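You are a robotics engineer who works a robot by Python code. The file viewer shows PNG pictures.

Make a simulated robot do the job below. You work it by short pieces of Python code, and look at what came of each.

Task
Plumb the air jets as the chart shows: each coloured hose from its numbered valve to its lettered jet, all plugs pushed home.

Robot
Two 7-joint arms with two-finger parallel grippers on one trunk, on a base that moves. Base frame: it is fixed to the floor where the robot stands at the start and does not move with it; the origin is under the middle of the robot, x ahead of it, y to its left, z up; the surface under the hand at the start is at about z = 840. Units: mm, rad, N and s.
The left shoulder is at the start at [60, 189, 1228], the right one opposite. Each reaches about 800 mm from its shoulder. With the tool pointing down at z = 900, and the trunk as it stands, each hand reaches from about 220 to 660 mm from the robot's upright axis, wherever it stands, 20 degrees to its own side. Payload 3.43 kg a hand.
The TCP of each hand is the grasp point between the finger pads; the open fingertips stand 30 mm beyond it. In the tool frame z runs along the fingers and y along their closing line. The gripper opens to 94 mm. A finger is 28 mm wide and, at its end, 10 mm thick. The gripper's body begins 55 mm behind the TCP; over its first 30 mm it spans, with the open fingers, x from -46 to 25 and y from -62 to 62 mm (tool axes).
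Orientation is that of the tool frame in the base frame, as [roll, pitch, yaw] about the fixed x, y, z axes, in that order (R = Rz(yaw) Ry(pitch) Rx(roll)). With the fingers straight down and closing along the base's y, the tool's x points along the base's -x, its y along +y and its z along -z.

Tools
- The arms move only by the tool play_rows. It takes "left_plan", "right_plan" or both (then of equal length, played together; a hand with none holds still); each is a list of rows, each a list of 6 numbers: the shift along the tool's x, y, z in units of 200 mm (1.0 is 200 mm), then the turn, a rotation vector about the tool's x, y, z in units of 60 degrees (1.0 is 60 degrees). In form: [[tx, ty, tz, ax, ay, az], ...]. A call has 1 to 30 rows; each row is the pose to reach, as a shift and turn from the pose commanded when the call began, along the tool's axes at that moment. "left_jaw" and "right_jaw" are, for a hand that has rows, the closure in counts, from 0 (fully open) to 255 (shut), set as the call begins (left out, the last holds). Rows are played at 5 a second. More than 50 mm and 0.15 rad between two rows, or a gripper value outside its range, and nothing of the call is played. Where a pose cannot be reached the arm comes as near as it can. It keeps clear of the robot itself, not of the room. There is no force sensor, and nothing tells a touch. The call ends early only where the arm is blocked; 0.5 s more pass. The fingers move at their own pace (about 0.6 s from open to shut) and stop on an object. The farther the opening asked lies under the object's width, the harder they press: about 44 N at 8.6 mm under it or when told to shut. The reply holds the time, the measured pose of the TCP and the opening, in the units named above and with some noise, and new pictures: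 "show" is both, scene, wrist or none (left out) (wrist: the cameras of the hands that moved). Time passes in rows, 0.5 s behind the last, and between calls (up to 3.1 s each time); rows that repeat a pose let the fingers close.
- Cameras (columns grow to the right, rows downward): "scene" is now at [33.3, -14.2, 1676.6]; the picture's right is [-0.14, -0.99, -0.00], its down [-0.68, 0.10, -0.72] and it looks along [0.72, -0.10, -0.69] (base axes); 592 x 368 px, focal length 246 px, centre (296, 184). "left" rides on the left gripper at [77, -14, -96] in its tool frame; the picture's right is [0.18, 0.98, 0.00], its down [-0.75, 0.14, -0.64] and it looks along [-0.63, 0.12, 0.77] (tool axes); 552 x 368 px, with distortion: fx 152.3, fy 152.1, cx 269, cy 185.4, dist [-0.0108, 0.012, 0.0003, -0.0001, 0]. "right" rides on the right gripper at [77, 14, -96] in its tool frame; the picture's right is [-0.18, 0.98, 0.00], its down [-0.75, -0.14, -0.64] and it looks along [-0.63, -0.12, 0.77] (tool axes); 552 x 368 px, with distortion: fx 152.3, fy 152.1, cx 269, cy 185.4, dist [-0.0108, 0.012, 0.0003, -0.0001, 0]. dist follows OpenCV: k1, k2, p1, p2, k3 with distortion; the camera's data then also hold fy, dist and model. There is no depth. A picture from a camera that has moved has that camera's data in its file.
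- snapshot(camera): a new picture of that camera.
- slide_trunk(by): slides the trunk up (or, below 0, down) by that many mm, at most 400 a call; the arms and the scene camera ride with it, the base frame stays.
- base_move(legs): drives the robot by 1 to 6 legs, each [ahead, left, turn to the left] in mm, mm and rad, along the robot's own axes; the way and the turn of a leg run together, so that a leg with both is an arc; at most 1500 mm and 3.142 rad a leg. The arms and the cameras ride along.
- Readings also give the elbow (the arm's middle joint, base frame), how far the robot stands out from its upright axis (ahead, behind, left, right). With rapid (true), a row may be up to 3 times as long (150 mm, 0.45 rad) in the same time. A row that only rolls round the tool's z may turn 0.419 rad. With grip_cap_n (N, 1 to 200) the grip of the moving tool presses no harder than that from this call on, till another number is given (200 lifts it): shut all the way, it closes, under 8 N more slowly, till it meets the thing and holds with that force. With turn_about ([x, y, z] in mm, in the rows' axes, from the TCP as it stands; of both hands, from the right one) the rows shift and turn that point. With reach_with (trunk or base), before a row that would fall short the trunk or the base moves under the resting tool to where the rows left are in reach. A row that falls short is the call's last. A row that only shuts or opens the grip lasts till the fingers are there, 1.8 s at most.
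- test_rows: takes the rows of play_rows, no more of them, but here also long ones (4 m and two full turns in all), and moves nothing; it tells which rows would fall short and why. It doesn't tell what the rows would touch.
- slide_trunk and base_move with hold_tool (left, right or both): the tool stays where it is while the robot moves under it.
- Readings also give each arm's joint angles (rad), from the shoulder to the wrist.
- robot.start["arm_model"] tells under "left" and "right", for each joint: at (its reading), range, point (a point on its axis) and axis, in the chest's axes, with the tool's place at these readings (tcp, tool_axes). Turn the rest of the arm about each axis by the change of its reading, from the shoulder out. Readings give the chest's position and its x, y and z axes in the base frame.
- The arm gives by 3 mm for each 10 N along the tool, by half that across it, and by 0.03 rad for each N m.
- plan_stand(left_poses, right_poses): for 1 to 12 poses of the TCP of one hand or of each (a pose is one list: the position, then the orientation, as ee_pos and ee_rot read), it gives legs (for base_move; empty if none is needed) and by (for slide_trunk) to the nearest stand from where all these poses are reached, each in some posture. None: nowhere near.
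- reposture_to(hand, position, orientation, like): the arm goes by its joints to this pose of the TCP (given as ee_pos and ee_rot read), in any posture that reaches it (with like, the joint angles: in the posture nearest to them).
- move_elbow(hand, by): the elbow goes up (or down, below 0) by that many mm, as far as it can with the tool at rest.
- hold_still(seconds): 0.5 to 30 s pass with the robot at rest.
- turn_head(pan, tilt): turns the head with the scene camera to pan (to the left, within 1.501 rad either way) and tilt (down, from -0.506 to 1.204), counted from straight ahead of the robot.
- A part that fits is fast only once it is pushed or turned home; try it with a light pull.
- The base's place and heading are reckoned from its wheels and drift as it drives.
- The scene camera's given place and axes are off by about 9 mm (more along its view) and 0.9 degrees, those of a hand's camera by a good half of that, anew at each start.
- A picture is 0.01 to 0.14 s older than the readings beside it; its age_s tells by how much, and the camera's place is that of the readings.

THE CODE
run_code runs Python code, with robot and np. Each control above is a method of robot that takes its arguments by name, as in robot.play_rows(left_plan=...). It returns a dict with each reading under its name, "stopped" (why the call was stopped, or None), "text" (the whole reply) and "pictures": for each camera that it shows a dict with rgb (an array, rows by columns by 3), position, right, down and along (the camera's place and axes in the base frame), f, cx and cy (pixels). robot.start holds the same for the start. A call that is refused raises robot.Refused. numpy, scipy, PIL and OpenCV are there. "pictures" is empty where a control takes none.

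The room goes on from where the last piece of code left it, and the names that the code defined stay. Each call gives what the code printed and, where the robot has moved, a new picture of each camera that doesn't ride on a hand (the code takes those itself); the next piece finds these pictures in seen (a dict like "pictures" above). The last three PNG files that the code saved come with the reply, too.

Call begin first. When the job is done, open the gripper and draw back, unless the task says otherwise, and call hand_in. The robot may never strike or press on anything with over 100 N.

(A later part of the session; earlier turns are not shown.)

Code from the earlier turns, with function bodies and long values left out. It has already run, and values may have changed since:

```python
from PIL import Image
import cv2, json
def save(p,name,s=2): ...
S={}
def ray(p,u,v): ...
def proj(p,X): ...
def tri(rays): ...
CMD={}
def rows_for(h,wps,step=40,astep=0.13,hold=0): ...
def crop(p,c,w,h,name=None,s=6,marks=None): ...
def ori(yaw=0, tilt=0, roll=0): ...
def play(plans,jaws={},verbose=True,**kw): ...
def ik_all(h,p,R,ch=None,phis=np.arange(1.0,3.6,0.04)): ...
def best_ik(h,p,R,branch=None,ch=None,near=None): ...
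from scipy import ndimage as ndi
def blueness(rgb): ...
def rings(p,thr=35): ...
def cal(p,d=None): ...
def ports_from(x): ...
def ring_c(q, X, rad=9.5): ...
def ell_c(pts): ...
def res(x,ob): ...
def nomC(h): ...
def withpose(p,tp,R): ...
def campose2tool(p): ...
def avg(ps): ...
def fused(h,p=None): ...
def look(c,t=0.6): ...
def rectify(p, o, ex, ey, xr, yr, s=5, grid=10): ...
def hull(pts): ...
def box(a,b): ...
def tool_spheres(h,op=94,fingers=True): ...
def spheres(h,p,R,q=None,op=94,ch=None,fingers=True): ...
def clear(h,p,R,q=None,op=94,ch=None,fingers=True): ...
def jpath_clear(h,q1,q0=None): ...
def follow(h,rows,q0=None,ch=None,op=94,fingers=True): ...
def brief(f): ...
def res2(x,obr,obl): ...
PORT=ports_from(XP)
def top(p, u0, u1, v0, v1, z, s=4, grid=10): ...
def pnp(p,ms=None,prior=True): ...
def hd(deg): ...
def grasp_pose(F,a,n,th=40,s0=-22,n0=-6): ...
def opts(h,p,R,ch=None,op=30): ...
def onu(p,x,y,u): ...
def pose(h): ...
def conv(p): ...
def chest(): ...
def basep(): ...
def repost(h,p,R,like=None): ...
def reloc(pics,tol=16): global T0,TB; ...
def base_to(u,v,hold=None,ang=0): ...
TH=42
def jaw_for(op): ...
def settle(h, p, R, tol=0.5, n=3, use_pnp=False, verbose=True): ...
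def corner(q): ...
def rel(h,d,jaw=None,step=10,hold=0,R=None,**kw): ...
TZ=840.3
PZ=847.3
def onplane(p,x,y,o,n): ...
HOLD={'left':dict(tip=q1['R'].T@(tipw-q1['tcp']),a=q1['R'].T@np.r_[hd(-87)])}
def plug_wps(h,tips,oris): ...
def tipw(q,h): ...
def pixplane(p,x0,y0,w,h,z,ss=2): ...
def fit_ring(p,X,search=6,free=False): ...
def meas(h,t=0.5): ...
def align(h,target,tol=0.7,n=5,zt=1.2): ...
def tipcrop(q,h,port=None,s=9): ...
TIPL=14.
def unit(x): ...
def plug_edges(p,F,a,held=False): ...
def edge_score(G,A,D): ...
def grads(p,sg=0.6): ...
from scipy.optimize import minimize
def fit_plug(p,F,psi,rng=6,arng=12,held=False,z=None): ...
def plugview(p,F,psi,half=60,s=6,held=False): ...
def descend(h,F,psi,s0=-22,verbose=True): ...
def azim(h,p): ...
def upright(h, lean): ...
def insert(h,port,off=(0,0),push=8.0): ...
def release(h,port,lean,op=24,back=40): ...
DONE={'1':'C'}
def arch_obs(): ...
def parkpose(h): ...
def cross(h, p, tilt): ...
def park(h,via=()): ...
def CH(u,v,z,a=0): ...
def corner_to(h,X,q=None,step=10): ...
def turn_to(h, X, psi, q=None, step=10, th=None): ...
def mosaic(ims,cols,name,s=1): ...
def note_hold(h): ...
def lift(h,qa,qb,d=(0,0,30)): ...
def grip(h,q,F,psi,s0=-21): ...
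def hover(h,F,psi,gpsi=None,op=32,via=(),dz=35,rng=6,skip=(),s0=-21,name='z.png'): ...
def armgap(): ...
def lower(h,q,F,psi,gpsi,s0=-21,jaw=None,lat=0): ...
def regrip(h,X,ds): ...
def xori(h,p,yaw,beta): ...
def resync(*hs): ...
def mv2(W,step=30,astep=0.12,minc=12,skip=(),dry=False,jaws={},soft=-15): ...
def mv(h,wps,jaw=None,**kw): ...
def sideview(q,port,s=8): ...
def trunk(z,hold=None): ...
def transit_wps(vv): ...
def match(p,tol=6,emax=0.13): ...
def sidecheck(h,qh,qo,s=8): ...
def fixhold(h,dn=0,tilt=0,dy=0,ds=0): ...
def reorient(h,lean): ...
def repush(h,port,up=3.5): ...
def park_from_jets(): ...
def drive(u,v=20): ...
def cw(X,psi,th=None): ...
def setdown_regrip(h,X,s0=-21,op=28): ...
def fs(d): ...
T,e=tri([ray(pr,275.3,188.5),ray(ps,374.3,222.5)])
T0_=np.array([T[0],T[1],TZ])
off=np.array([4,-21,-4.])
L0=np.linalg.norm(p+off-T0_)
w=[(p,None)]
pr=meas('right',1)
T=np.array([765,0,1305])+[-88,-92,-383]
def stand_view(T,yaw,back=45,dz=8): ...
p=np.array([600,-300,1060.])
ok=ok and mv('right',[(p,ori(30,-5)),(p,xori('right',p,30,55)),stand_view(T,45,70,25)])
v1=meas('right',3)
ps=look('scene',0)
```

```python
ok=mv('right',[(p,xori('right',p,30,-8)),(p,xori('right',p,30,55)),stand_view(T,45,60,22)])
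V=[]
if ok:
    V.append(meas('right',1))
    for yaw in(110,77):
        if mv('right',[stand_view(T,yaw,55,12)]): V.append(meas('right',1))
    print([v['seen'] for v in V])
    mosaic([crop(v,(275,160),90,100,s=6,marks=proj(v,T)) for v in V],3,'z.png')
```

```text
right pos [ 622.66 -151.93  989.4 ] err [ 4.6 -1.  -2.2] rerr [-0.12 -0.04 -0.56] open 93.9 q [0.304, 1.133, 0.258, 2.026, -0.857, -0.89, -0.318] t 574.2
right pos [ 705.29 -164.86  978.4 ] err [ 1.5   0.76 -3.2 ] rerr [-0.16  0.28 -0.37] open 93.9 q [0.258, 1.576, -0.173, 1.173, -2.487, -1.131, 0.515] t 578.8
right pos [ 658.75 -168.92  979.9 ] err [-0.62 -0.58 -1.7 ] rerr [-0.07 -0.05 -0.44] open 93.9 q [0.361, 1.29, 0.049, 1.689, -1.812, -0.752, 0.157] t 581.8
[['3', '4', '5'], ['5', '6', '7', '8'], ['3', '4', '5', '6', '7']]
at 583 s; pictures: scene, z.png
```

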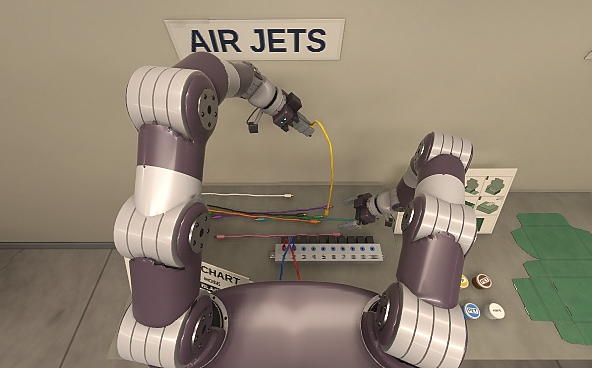

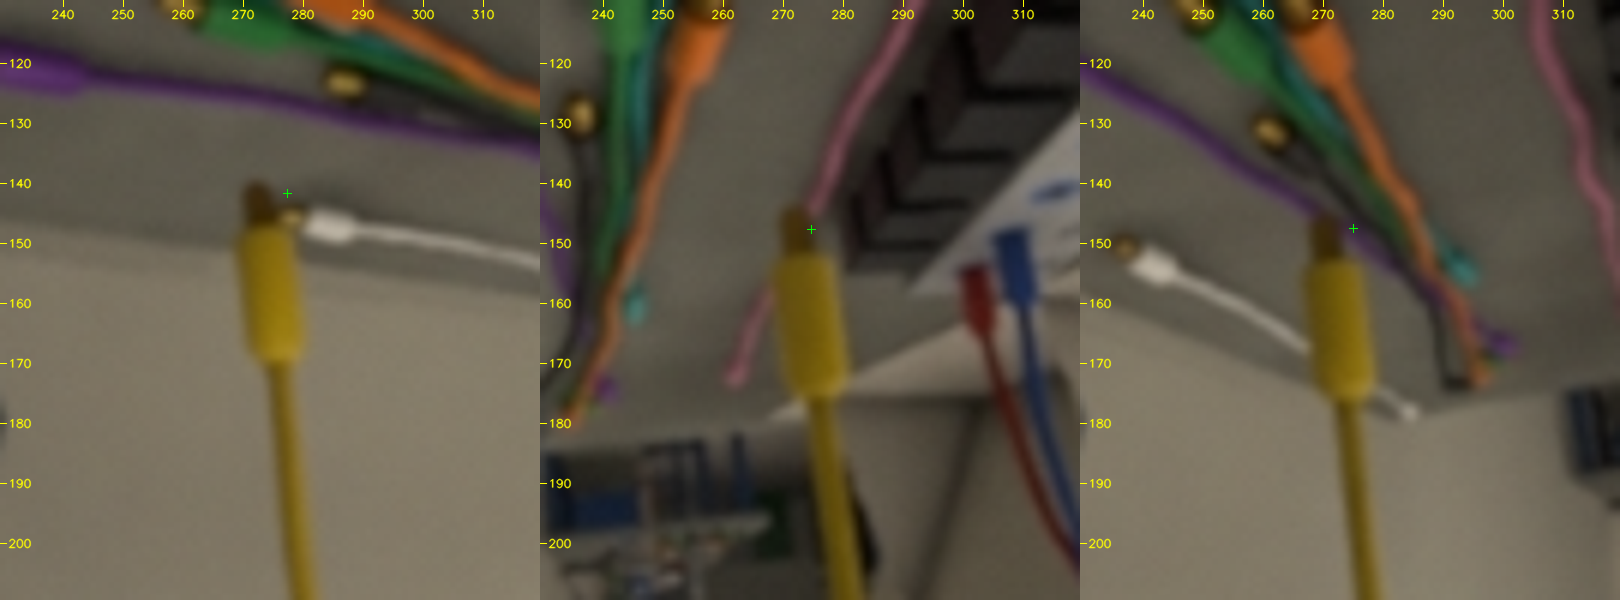

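```python
def fit3d(V,T,a0=np.array([0,0,-1.])):
    Gs=[grads(v) for v in V]
    def ax(x): return unit(a0+[x[3]/40,x[4]/40,0])
    f=lambda x:-np.mean([edge_score(G,*plug_edges(v,x[:3]-ax(x)*TIPL,ax(x))) for G,v in zip(Gs,V)])
    x0=np.r_[T,0,0]
    for k in range(2):
        s=minimize(f,x0,method='Nelder-Mead',options=dict(initial_simplex=np.vstack([x0,x0+np.eye(5)*1.2]),xatol=.03,fatol=1e-4));x0=s.x
    return s.x[:3],ax(s.x),-s.fun
T,e=tri([ray(v,*c) for v,c in zip(V,((272.3,139.8),(272.0,143.8),(270.5,145)))]);print(T,e)
T,a,sc=fit3d(V,T);print(T,a,sc)
def overlay(v,T,a,s=6):
    A,D=plug_edges(v,T-a*TIPL,a);c=proj(v,T-a*20)[0];im=crop(v,c,50,60,s=s);x0=int(round(c[0]-25));y0=int(round(c[1]-30))
    for x,y in A: cv2.circle(im,(int((x-x0+.5)*s),int((y-y0+.5)*s)),1,(0,255,0),-1)
    return im
ims=[overlay(v,T,a) for v in V]
def air_approach(h,T,a,lean,op=32):
    n=unit(hd(lean)-a*(hd(lean)@a));gp,gR=grasp_pose(T-a*TIPL,a,n,TH,-21,-8)
    q=meas(h,0);dR=gR@q['R'].T
    play({h:rows_for(h,[(CMD[h][0]+gp+n*25-q['tcp'],dR@CMD[h][1])],10,0.06,hold=2)},{h:jaw_for(op)},verbose=False)
    for i in range(4):
        q=meas(h);e=gp-q['tcp'];print('  e',e,q['n'])
        if np.linalg.norm(e)<1.0 or i==3: break
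        rel(h,e,step=6)
    return q
q=air_approach('right',T,a,-103);ims.append(overlay(q,T,a));mosaic(ims,4,'z.png')
```

```text
[681.45 -96.94 918.38] [0.3412846588541966, 0.043941822816410986, 0.2978024918339434]
[682.24 -96.43 919.58] [ 0.02  0.02 -1.  ] 1.470275110905772
  e [ 5.38 24.04  1.71] 4
  e [-0.4  -0.15 -0.03] 3
at 591 s; pictures: scene, z.png
```

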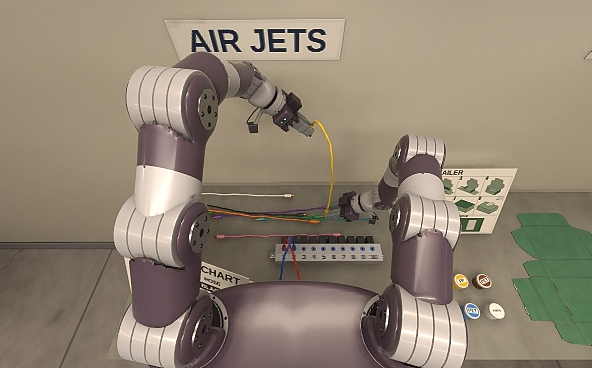

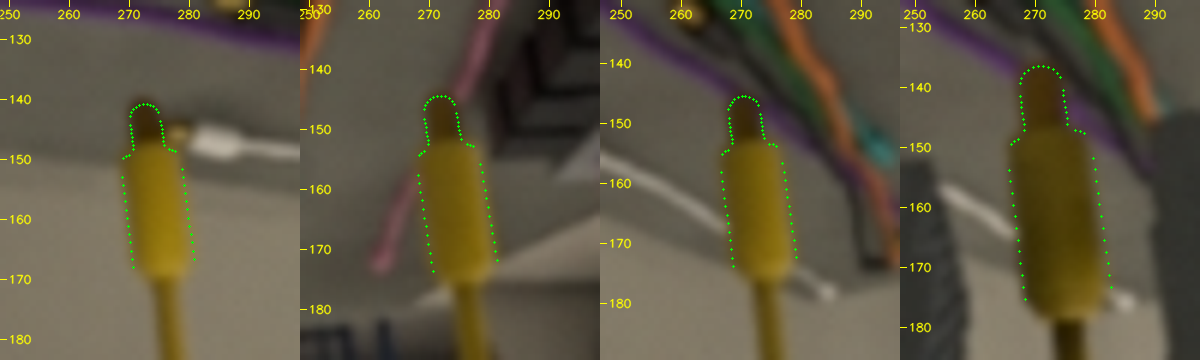

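```python
def air_grip(h,q,T,a):
    rel(h,[0,0,0],jaw=255,hold=5);qb=meas(h)
    t=q['R'].T@(T-q['tcp']);al=q['R'].T@a;al[1]=0;al=unit(al)
    # refine sideways and lengthwise place from the picture
    G=grads(qb);f=lambda x:-edge_score(G,*plug_edges(qb,qb['tcp']+qb['R']@(t+[0,x[0]-t[1],0]+al*(x[1]-TIPL)),qb['R']@al,True))
    x0=min(([y,s_] for y in np.arange(-2,2.1,.5) for s_ in np.arange(-2,2.1,.5)),key=f);x0=np.array(x0)
    s=minimize(f,x0,method='Nelder-Mead',options=dict(initial_simplex=np.vstack([x0,x0+np.eye(2)*.4])))
    t=t+[0,s.x[0]-t[1],0]+al*s.x[1]
    HOLD[h]=dict(tip=t,a=al,pic=qb,px=proj(qb,qb['tcp']+qb['R']@t)[0]);print(' held',S[h+'_opening'],t,al,s.x,HOLD[h]['px']);return qb
qb=air_grip('right',q,T,a)
resync()
ok=mv('left',[([730,50,1230],None),([690,90,1170],ori(-80,42))],step=20)
R_=upright('right',-103)
ok=ok and mv('right',plug_wps('right',[[620,-60,945],PORT['3']+[8,-10,50],PORT['3']+[0,0,20]],[R_]*3),step=20)
q=meas('right');print(tipw(q,'right')-PORT['3'],q['seen'])
mosaic([crop(qb,(270,160),60,60,s=8,marks=HOLD['right']['px']),tipcrop(q,'right','3',8)],2,'z.png')
```

```text
held 12.5 [15.75  0.15 50.68] [0.67 0.   0.74] [0.15 0.24] [270.37 136.69]
left pos [ 690.14   89.31 1170.7 ] err [ 0.14 -0.69  0.7 ] rerr [ 0.13 -0.05 -0.03] open 12.2 q [0.037, 0.665, 0.223, 1.782, -1.937, -0.787, 0.681] t 600.7
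right pos [559.23 -31.15 943.7 ] err [ 2.1  -0.27 -1.91] rerr [-0.3  -0.09 -0.17] open 12.5 q [-0.009, 1.229, 0.37, 1.862, -1.031, -0.855, -0.421] t 603.7
[-0.4  -1.45 19.76] ['3', '4', '5']
at 604 s; pictures: scene, z.png
```

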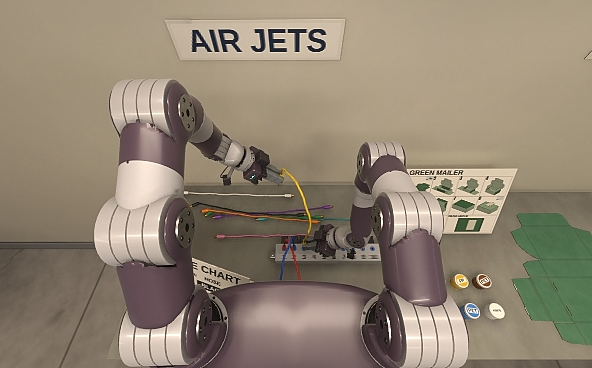

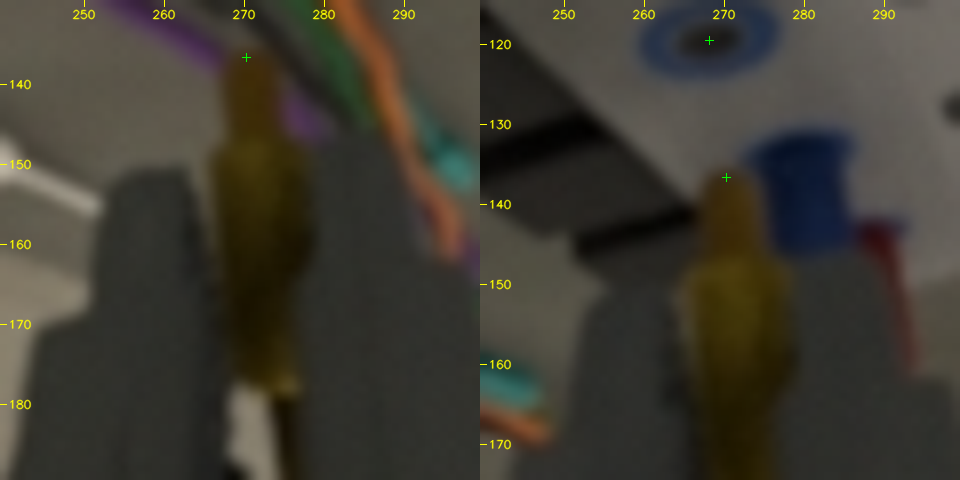

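```python
ok,q=insert('right','3',(0.3*hd(77))[:2])
if ok:
    q=release('right','3',-103,op=30);mosaic([sideview(q,'3'),sideview(q,'2')],2,'z.png')
```

```text
err [  0.44   1.72 -15.72] ['3', '4', '5'] 0.03
  err [-0.52 -0.57 -0.08] ['4', '5'] 0.02
  err [-0.56  0.25  0.8 ] ['4', '5'] 0.03
  cmd -2 tip [ 0.45  0.16 -0.99] 2 [-0.26 -0.12 -0.16]
  cmd -6 tip [ 0.13  0.33 -4.19] 2 [-0.    0.02 -0.06]
  cmd -11 tip [ 0.01  0.21 -7.75] 2 [ 0.26 -0.21 -0.07]
  cmd -16 tip [  0.09   0.23 -11.53] 2 [ 0.43 -0.29 -0.11]
  cmd -19.5 tip [  0.02   0.14 -13.29] 2 [ 0.59 -0.22 -0.1 ]
  cmd -22.5 tip [ -0.04   0.26 -13.32] 2 [ 1.17 -0.57 -0.03]
  stop at -13.3 lag 9.2
at 621 s; pictures: scene, m.png, z.png
```

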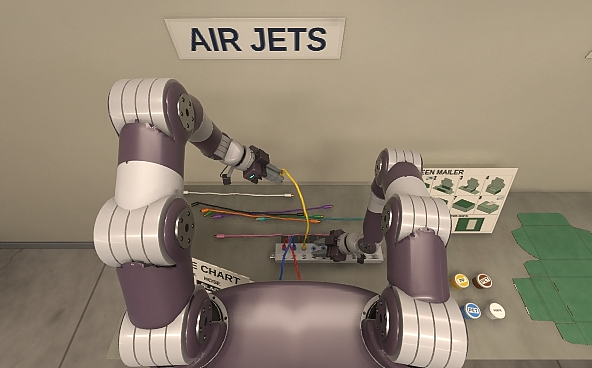

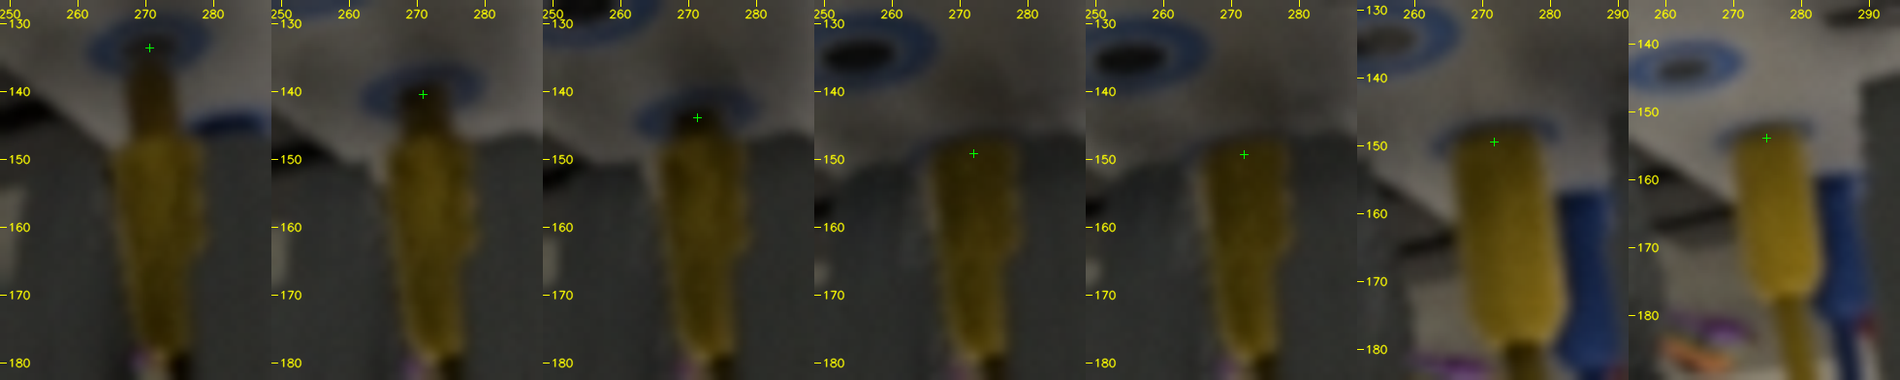

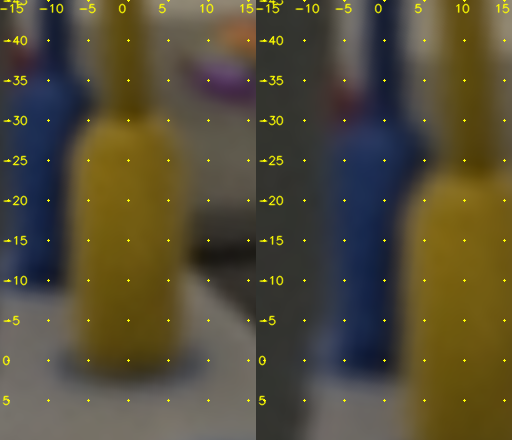

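```python
def right_away():
    resync();return mv('right',[(CMD['right'][0]+[10,-25,55],None),([680,-270,1140],ori(65,42))])
def to_jet(port,valve):
    vv=PORT[valve][1];vj=PORT[port][1]
    ok=mv('left',[([690,max(vv+80,vj+30,-120),1170],ori(-75,42))])
    if not ok: return
    drive(-65 if vj>-150 else -45,20 if vj>-150 else -25)
    ok=mv('left',[([370,(CMD['left'][0][1]+vj)/2,1170],ori(-25,42)),([330,vj,1120],ori(0,42))])
    if not ok: return
    q=look('left');reloc([q],14);resync()
    R_=upright('left',180)
    ok=mv('left',plug_wps('left',[PORT[port]+[-22,0,120],PORT[port]+[-6,0,55],PORT[port]+[0,0,25]],[R_]*3),step=20,soft=-30)
    q=meas('left');print(tipw(q,'left')-PORT[port],q['seen'],basep())
    save(q,'left.png',2);Image.fromarray(tipcrop(q,'left',port,7)).save('z.png');return q
if right_away(): q=to_jet('E','3')
```

```text
right pos [ 679.27 -269.45 1140.2 ] err [-0.73  0.55  0.2 ] rerr [-0.16  0.2   0.09] open 30.2 q [0.572, 0.93, -0.096, 1.862, -2.117, -0.881, 0.586] t 628.1
left pos [ 692.05   70.97 1169.9 ] err [ 2.05  0.14 -0.1 ] rerr [-0.07  0.05 -0.11] open 12.2 q [-0.016, 0.628, 0.248, 1.819, -1.808, -0.726, 0.674] t 629.2
base None [-61.32  15.11  -0.3 ] {}
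left pos [ 330.48  -84.31 1118.8 ] err [ 0.48  0.76 -1.2 ] rerr [-0.28 -0.17 -0.53] open 12.2 q [-0.977, 0.576, 0.508, 1.805, 1.251, -0.623, -0.353] t 635.3
reloc [5] [3.9385, 0.7388, 0.0014] rms 0.12
left pos [341.08 -85.25 948.6 ] err [ 1.5  -0.85 -1.03] rerr [0.19 0.28 0.55] open 12.2 q [-0.965, 1.08, 0.6, 1.372, 1.063, -0.679, -0.117] t 638.8
[ 1.81 -0.34 26.96] ['B', 'D', 'E', 'F', 'G', 'H', 'I', 'J'] [-57.42  15.05  -0.22]
at 639 s; pictures: scene, left.png, z.png
```

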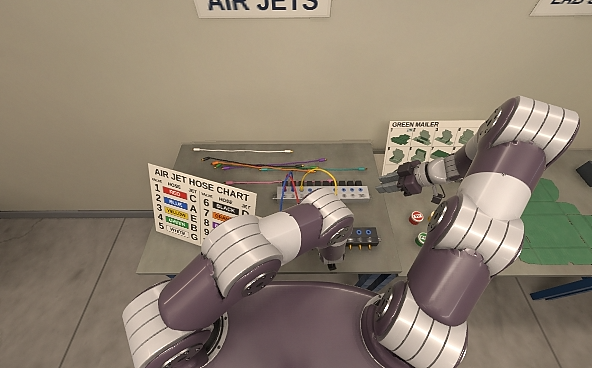

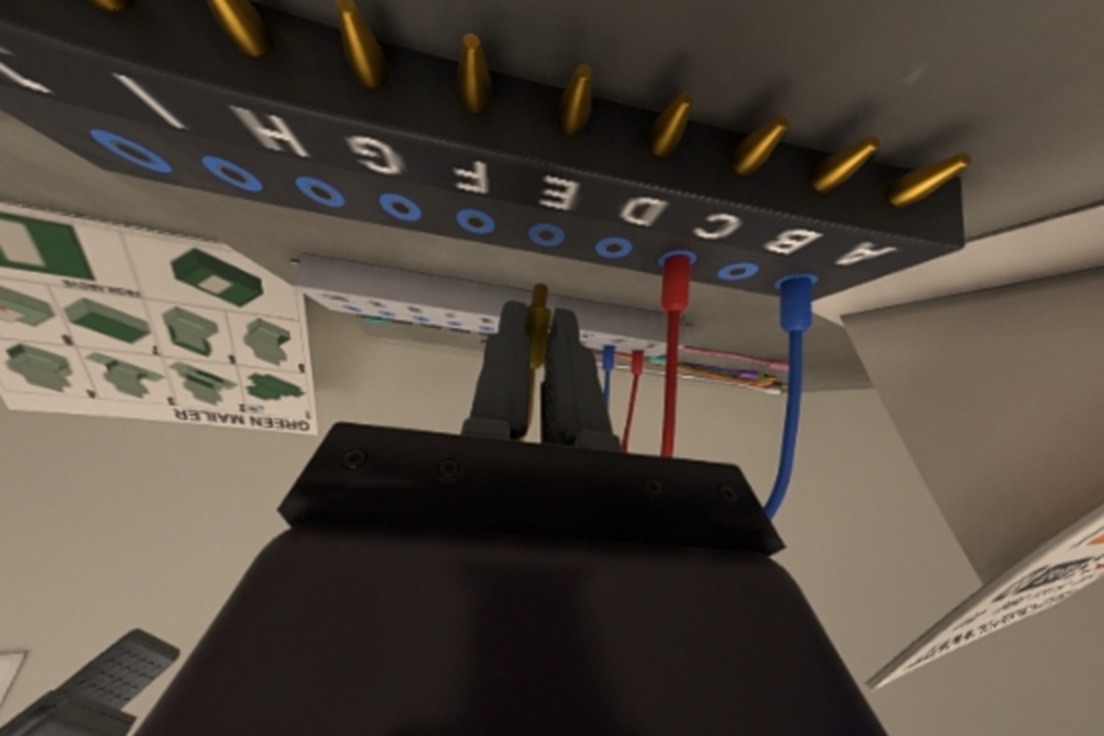

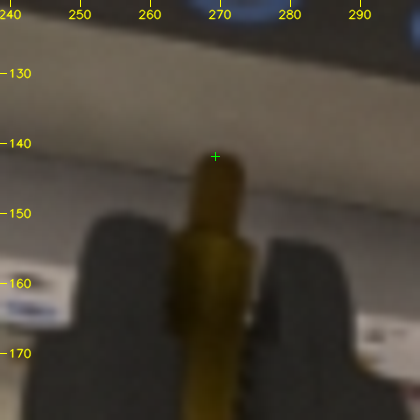

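```python
ok,q=insert('left','E',(1.0,-0.55))
if ok:
    q=release('left','E',180);mosaic([sideview(q,'E'),sideview(q,'C')],2,'z.png')
```

```text
err [ -0.86  -0.16 -23.  ] ['B', 'D', 'E', 'F', 'G', 'H', 'I', 'J'] 0.02
  err [0.63 1.16 0.82] ['B', 'D', 'F', 'G', 'H', 'I', 'J'] 0.03
  err [0.74 0.1  0.78] ['B', 'D', 'F', 'G', 'H', 'I', 'J'] 0.04
  err [ 0.21 -0.51  0.09] ['B', 'D', 'E', 'F', 'G', 'H', 'I', 'J'] 0.03
  cmd -2 tip [ 0.7  -0.06 -0.6 ] 7 [0.08 0.19 0.43]
  cmd -6 tip [ 1.15 -0.77 -4.46] 7 [ 0.06 -0.07  0.41]
  cmd -11 tip [ 1.14 -0.81 -7.88] 6 [ 0.17 -0.22  0.52]
  cmd -16 tip [  1.08  -0.81 -10.19] 6 [ 0.18 -0.56  0.57]
  cmd -19.5 tip [  1.    -0.8  -13.89] 6 [ 0.16 -0.44  0.53]
  cmd -22.5 tip [  1.11  -0.85 -14.03] 6 [ 0.28 -1.32  0.88]
  stop at -14.0 lag 8.5
at 656 s; pictures: scene, m.png, z.png
```

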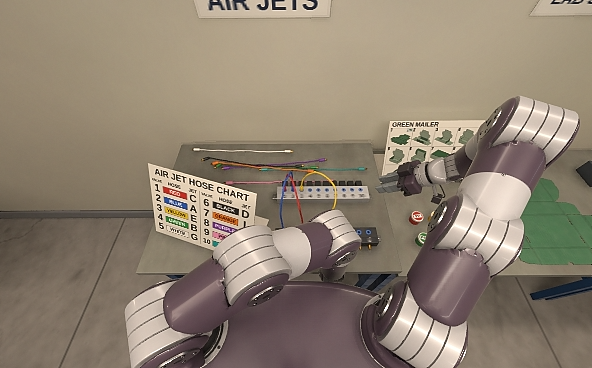

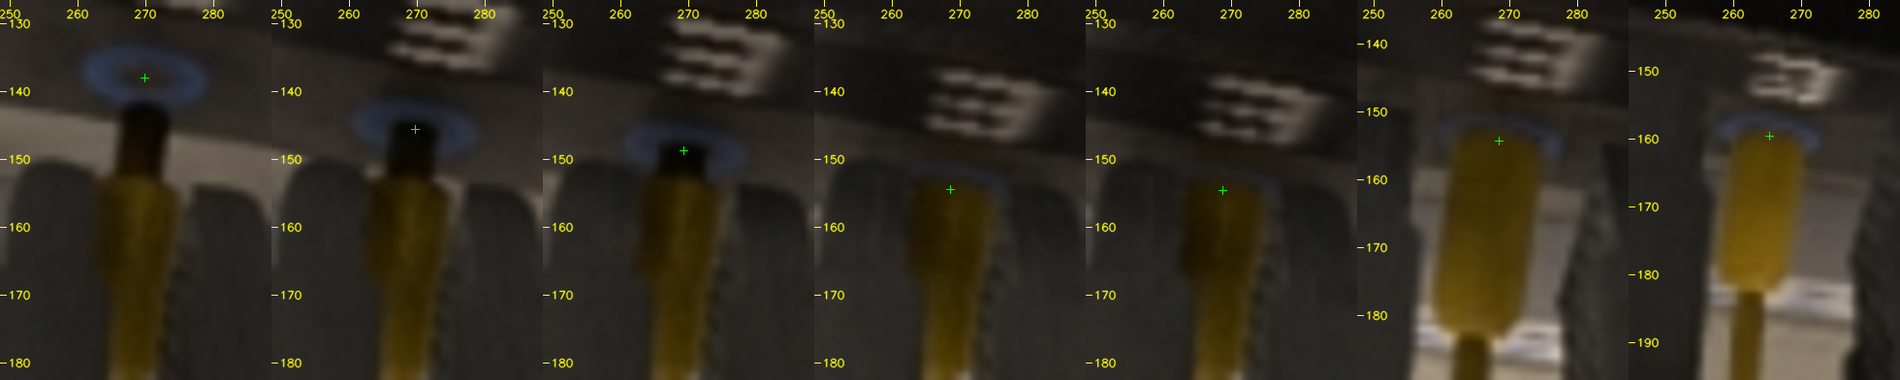

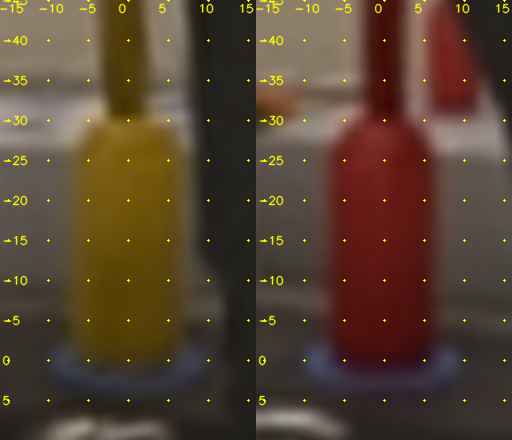

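```python
DONE['3']='E';arch_obs();resync()
ok=park('right');ok=ok and park_from_jets()
ps1=look('scene',0)
if ok:
    drive(225,20)
    mv('right',[([670,-200,1060],ori(70,0))]);q=look('right');reloc([q],14);resync();qR=meas('right',0)
    mv('left',[([720,250,1030],ori(-90,-30))],jaw=0);qL=meas('left')
    a1=top(qL,600,880,180,580,PZ,2.6,20);a2=top(qR,600,880,-340,180,PZ,2.6,20)
    Image.fromarray(a1).save('z1.png');Image.fromarray(a2).save('z2.png')
    ps=look('scene',0);mosaic([crop(ps1,(305,200),120,110,s=5),crop(ps,(285,225),220,110,s=5)],2,'z.png')
```

```text
right pos [ 330.07 -317.04 1238.9 ] err [-2.51 -2.09  1.2 ] rerr [ 0.28 -0.16 -0.19] open 30.2 q [0.415, 0.438, -0.084, 2.08, 0.007, 0.705, -0.066] t 660.9
left pos [ 336.13  342.43 1234.1 ] err [ 3.58 -2.72 -1.8 ] rerr [ 0.29 -0.02 -0.26] open 24.1 q [0.393, 0.271, 0.284, 1.876, -0.003, 0.709, -0.044] t 669.3
base None [217.    23.59  -0.16] {}
right pos [ 670.63 -200.46 1059.9 ] err [ 0.63 -0.46 -0.1 ] rerr [ 0.07  0.01 -0.17] open 30.2 q [0.082, 0.874, 0.113, 1.838, 0.014, 0.312, -1.318] t 676.3
reloc [8] [-3.7285, 1.8659, 0.0038] rms 0.15
left pos [ 720.62  249.6  1029.9 ] err [ 0.62 -0.4  -0.1 ] rerr [-0.03  0.03 -0.09] open 94.2 q [-0.145, 1.019, 0.33, 1.342, -0.845, 0.723, -0.705] t 681.4
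at 682 s; pictures: scene, z1.png, z2.png, z.png
```

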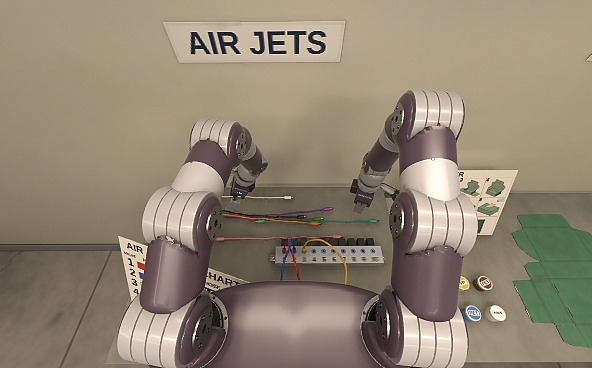

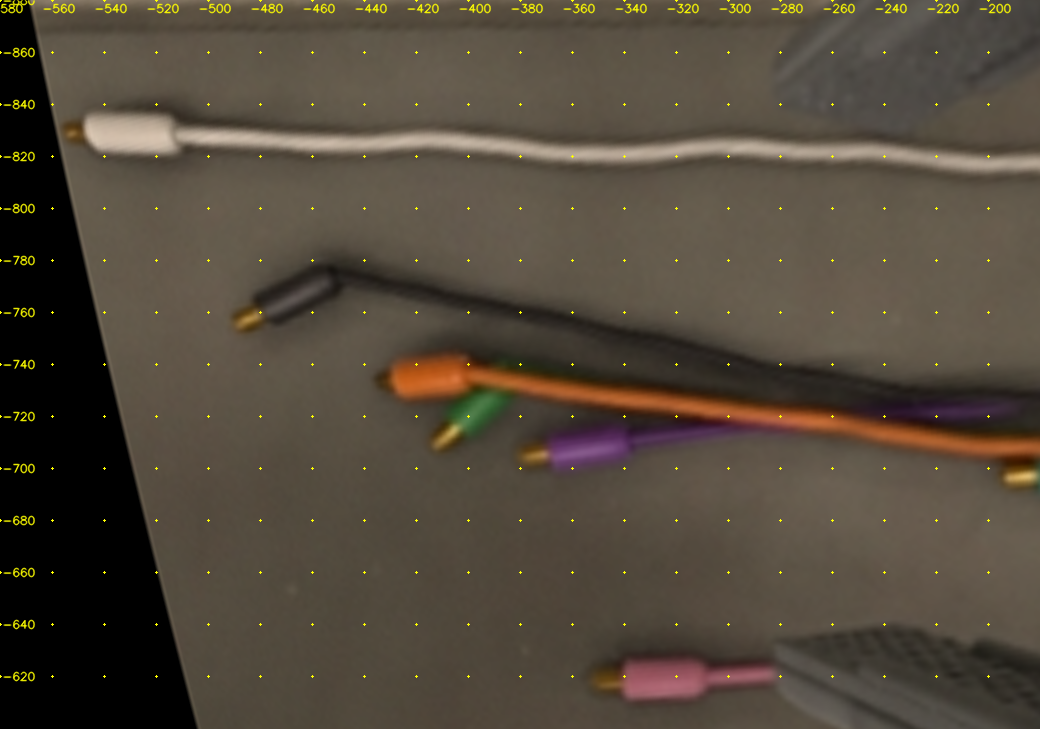

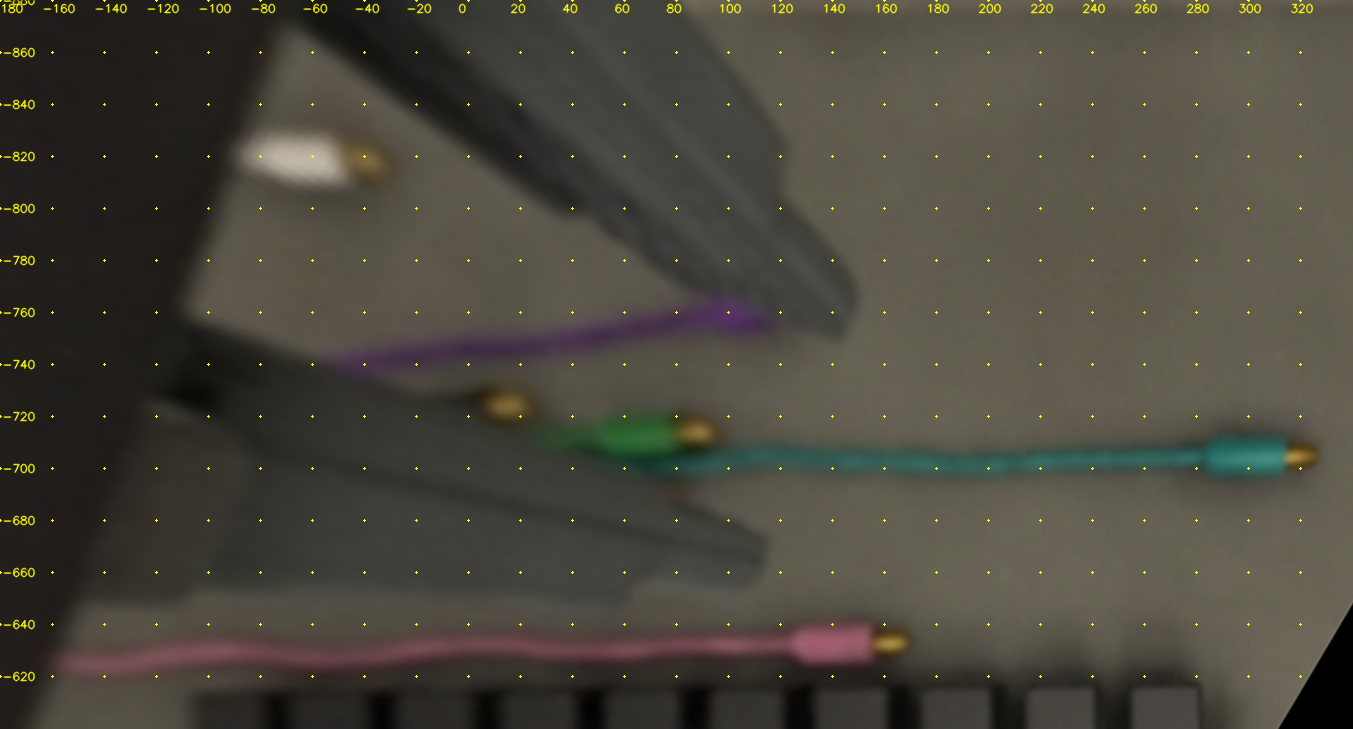

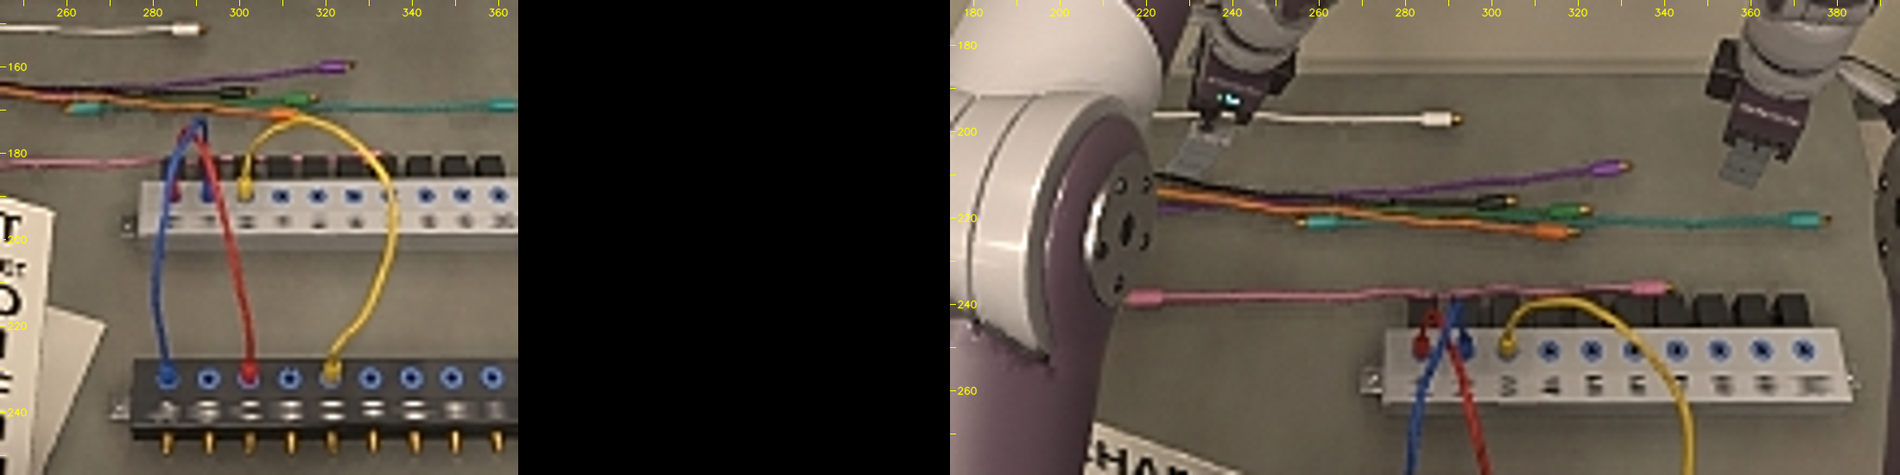

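```python
mv('right',[([560,-290,1050],ori(90,12))],jaw=255)
q=meas('right');save(q,'right.png',2)
def colour_pts(p,kind='yellow'):
    hsv=cv2.cvtColor(p['rgb'],cv2.COLOR_RGB2HSV).astype(int)
    return (hsv[...,0]>=19)&(hsv[...,0]<=30)&(hsv[...,1]>140)&(hsv[...,2]>70)
ps=look('scene',0)
g=np.stack(np.meshgrid(np.arange(340,600,3.),np.arange(-220,30,3.),np.arange(900,1120,3.),indexing='ij'),-1).reshape(-1,3)
m=np.ones(len(g),bool)
for p in(ps1,ps):
    M=ndi.binary_dilation(colour_pts(p));x=np.round(proj(p,g)).astype(int);x[:,0]=x[:,0].clip(0,591);x[:,1]=x[:,1].clip(0,367);m&=M[x[:,1],x[:,0]]
G=g[m]
for u in range(360,600,25):
    k=G[(G[:,0]>=u)&(G[:,0]<u+25)]
    if len(k): print(u,k.mean(0),k.std(0))
```

```text
right pos [ 562.81 -293.72 1049.9 ] err [ 2.81 -3.72 -0.1 ] rerr [0.15 0.09 0.12] open 0.0 q [0.532, 0.682, 0.438, 1.876, 0.632, 0.311, -2.721] t 683.4
385 [ 404.52 -120.05 1059.92] [ 4.31  3.97 16.75]
410 [ 423.7  -127.07 1023.19] [ 6.61  7.82 44.48]
435 [ 446.33 -131.23 1004.31] [ 6.88 11.34 60.19]
460 [ 472.13 -132.01  988.83] [ 7.64 16.43 64.29]
485 [ 497.45 -112.26  997.7 ] [ 6.94 38.74 64.66]
510 [ 522.79  -55.86 1030.15] [ 6.77 35.59 40.24]
535 [545.9  -35.13 983.5 ] [ 7.29 28.33 43.05]
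560 [568.1  -23.23 945.71] [ 5.76 15.12 30.94]
585 [587.94 -16.18 912.53] [2.04 1.92 6.61]
at 684 s; pictures: scene, right.png
```

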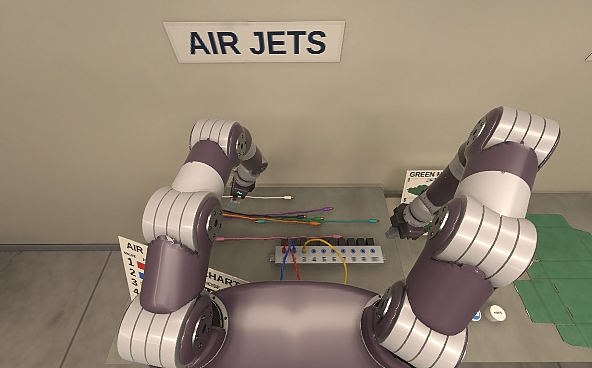

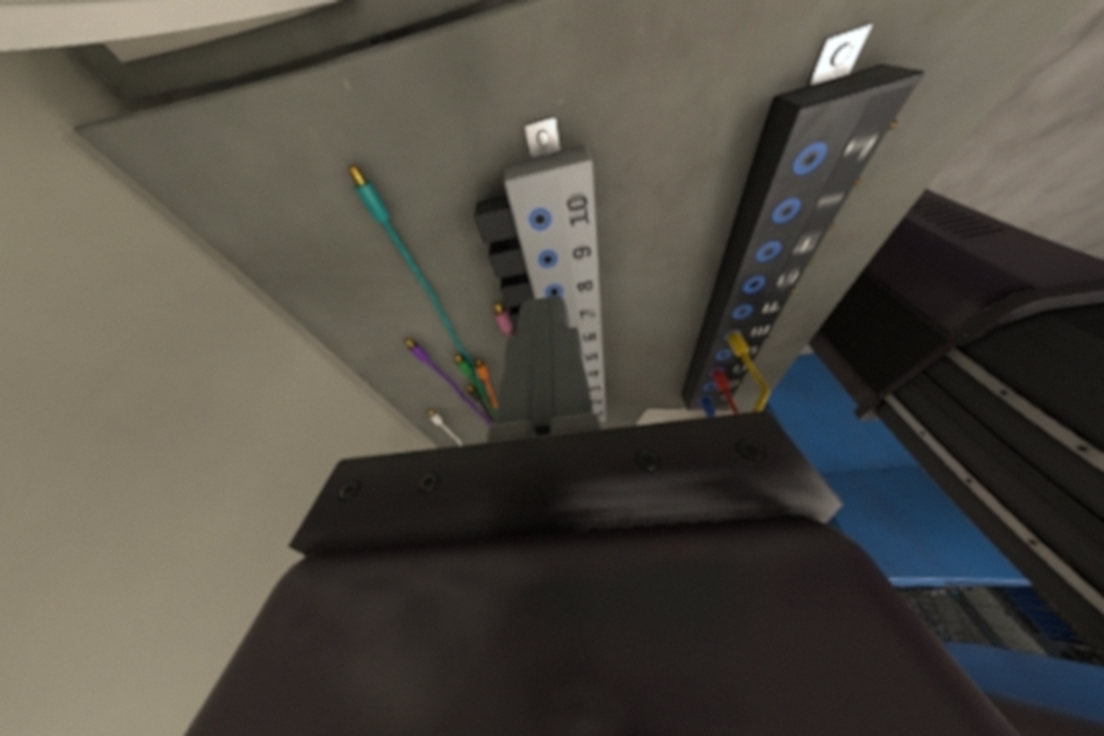

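```python
resync()
def nudge(v0,v1,z=1030,u=480,yaw=0):
    P=[np.array([u+40,v0-40,z+20.]),np.array([u,v0,z*1.]),np.array([u,v1,z+10.]),np.array([u,v0+20,z+10.])]
    w=[(p,xori('right',p,yaw,-14)) for p in P]
    return mv('right',w,step=15,soft=-99)
ok=nudge(-200,-5)
ps=look('scene');crop(ps,(310,250),140,80,'z.png',7)
```

```text
right pos [ 477.61 -180.44 1038.4 ] err [-2.39 -0.44 -1.6 ] rerr [0.06 0.07 0.06] open 0.0 q [0.068, 0.855, 0.152, 2.349, 0.0, 0.028, -0.068] t 694.2
at 695 s; pictures: scene, z.png
```

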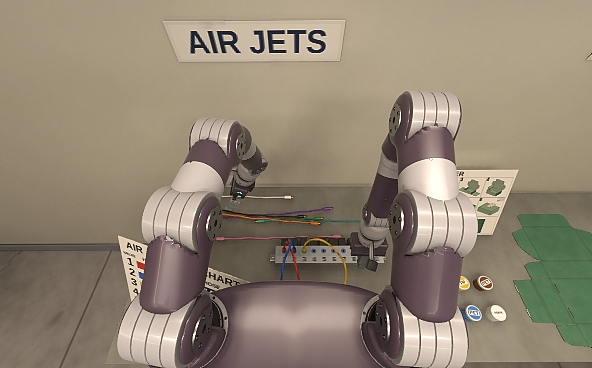

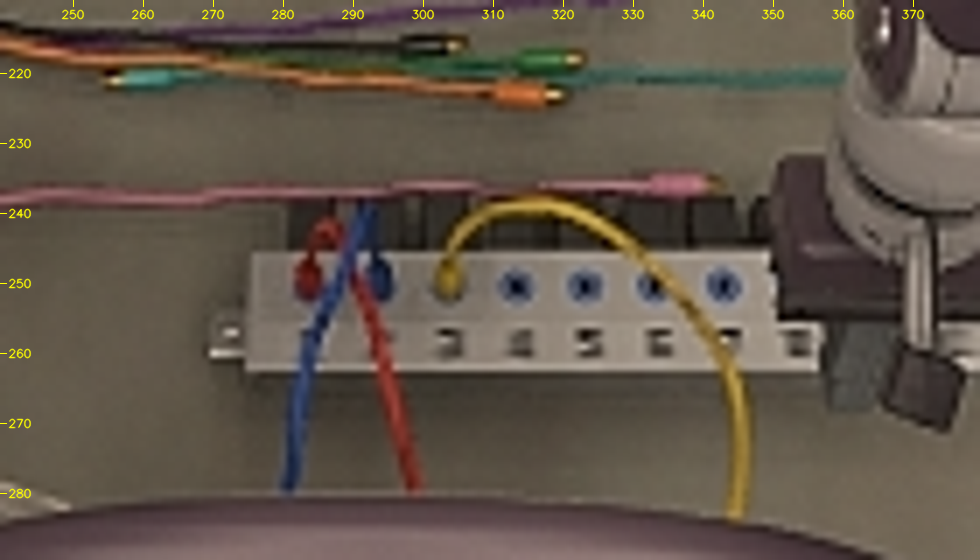

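```python
resync()
p=np.array([640,-280,1080.]);mv('right',[([560,-240,1060],xori('right',[560,-240,1060],10,-14)),(p,xori('right',p,60,-8))],jaw=0)
ok=mv('left',[cw([735,400,TZ+90],95,70),cw([735,418,TZ+35],95,70)],jaw=jaw_for(26))
q=meas('left');print(corner(q));Image.fromarray(top(q,660,800,350,510,PZ,5)).save('z.png')
```

```text
right pos [ 641.62 -281.65 1081.  ] err [ 1.62 -1.65  1.  ] rerr [0.17 0.31 0.18] open 94.0 q [0.305, 0.932, -0.063, 1.869, 0.0, 0.546, -1.356] t 698.7
left pos [735.16 417.57 906.9 ] err [ 0.41 -3.31 -1.38] rerr [0.22 0.11 0.03] open 26.0 q [0.286, 1.487, 0.166, 0.948, -0.672, 0.572, -1.196] t 701.4
[734.31 415.67 874.98]
at 702 s; pictures: scene, z.png
```

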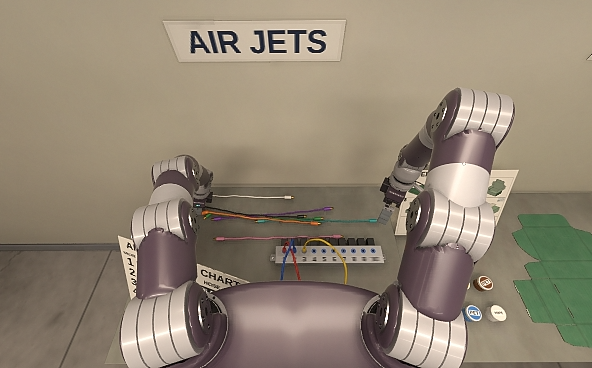

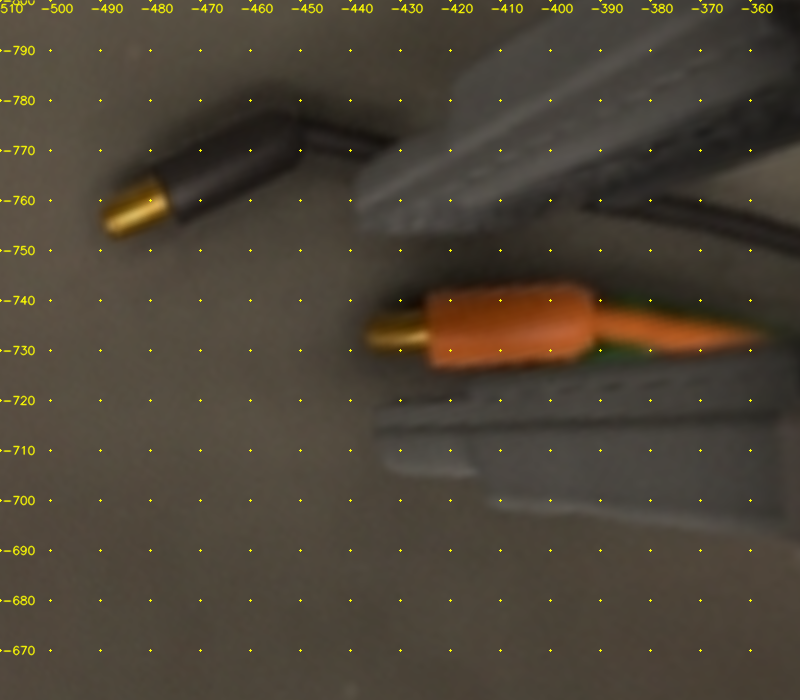

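```python
corner_to('left',[735,417,TZ+12],q,8);q=meas('left');corner_to('left',[735,417,TZ+2],q,4);q=meas('left');print(corner(q))
rel('left',[0,0,0],jaw=255,hold=5);qa=meas('left');print(S['left_opening'])
rel('left',[0,0,45],step=8);rel('left',[-72,-3,0],step=10);q=meas('left');corner_to('left',[661,414,TZ+2.5],q,8)
rel('left',[0,0,0],jaw=jaw_for(26),hold=4);rel('left',[0,0,45],step=12)
resync('left');ok=mv('left',[cw([719,394,TZ+45],120,70)],jaw=jaw_for(26))
q=meas('left');Image.fromarray(top(q,640,800,330,510,PZ,5)).save('z.png');crop(qa,(270,170),70,80,'m.png',5)
ps=look('scene',0);crop(ps,(290,220),200,70,'z1.png',7)
```

```text
[734.92 418.04 842.57]
12.4
left pos [718.81 392.62 913.9 ] err [ 1.26 -3.88 -4.38] rerr [0.19 0.01 0.12] open 26.3 q [0.248, 1.484, 0.173, 0.902, -0.51, 0.745, -0.888] t 718.1
at 719 s; pictures: scene, z.png, m.png, z1.png
```

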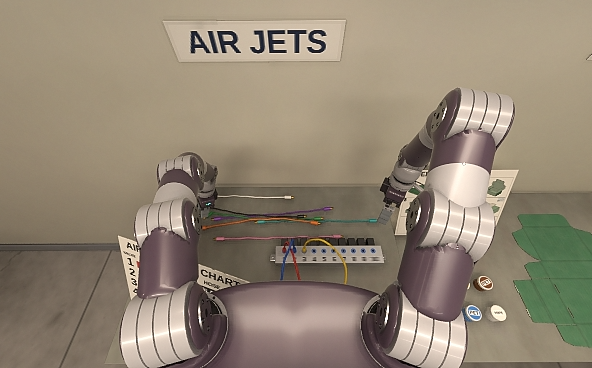

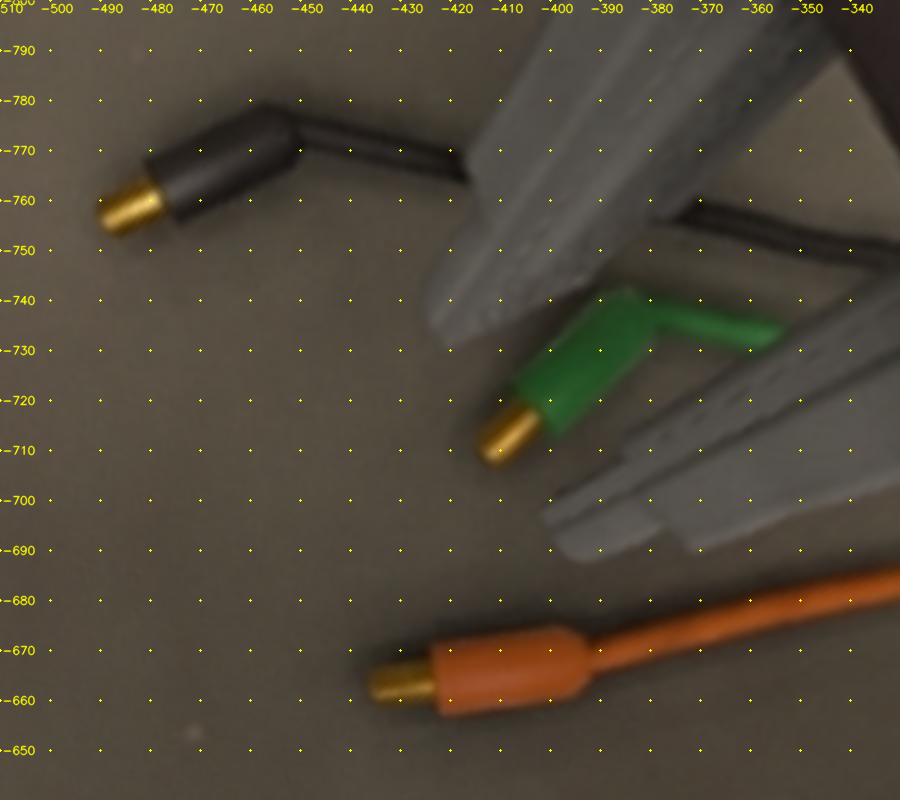

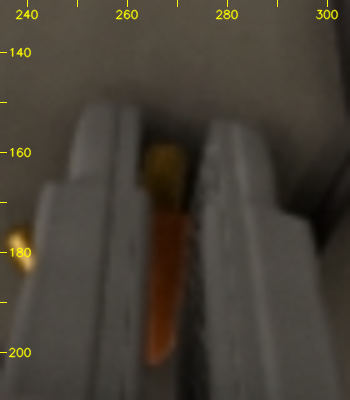

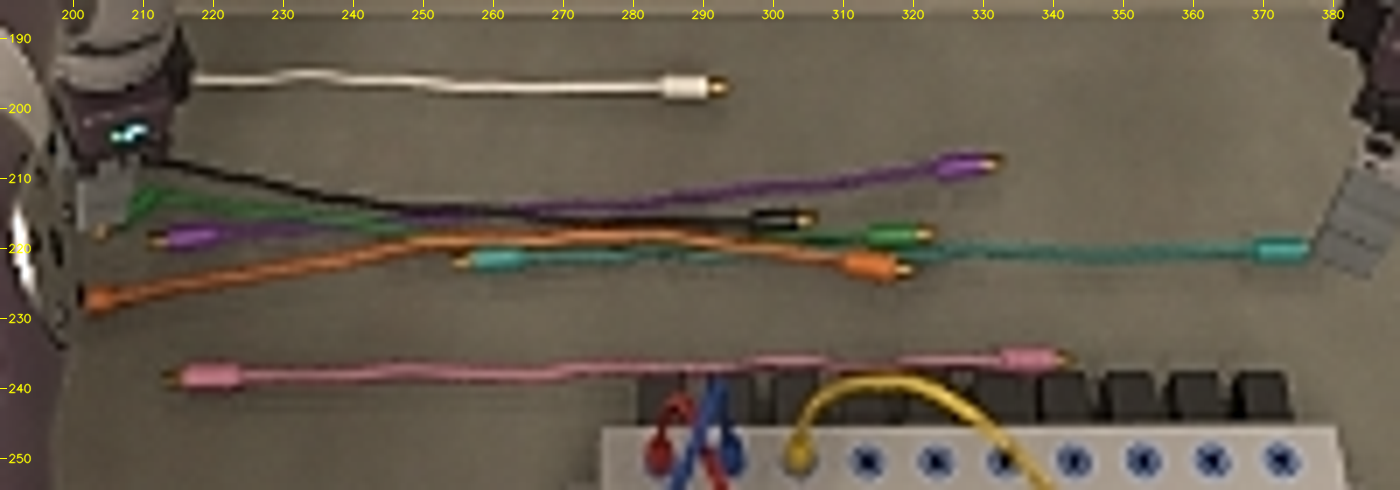

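```python
corner_to('left',[724,395,TZ+12],q,8);q=meas('left');corner_to('left',[724,395,TZ+1.5],q,4);q=meas('left');print(corner(q))
rel('left',[0,0,0],jaw=255,hold=5);qa=meas('left');print(S['left_opening'])
turn_to('left',[722,425,TZ+8],100,qa,6,70);q=meas('left');turn_to('left',[714,455,TZ+2],92,q,6,70)
rel('left',[0,0,0],jaw=jaw_for(28),hold=4);rel('left',[0,0,40],step=12)
resync('left')
r=hover('left',[714,465],92,88,op=30,rng=9)
if r: q,F,psi=r
ps=look('scene',0);crop(ps,(290,220),200,70,'z1.png',7)
```

```text
[723.99 397.18 840.49]
12.1
left pos [716.43 429.8  907.1 ] err [ 2.15 -1.29  1.32] rerr [-0.05 -0.06 -0.12] open 30.2 q [0.15, 1.473, 0.463, 0.784, -1.375, 0.84, -0.567] t 732.4
plug [710.94 464.21 847.3 ] 95.3 1.31 rings 0 corner [715.14 442.88 876.12] chest [ 218.89   22.93 1349.8 ]
at 733 s; pictures: scene, z.png, z1.png
```

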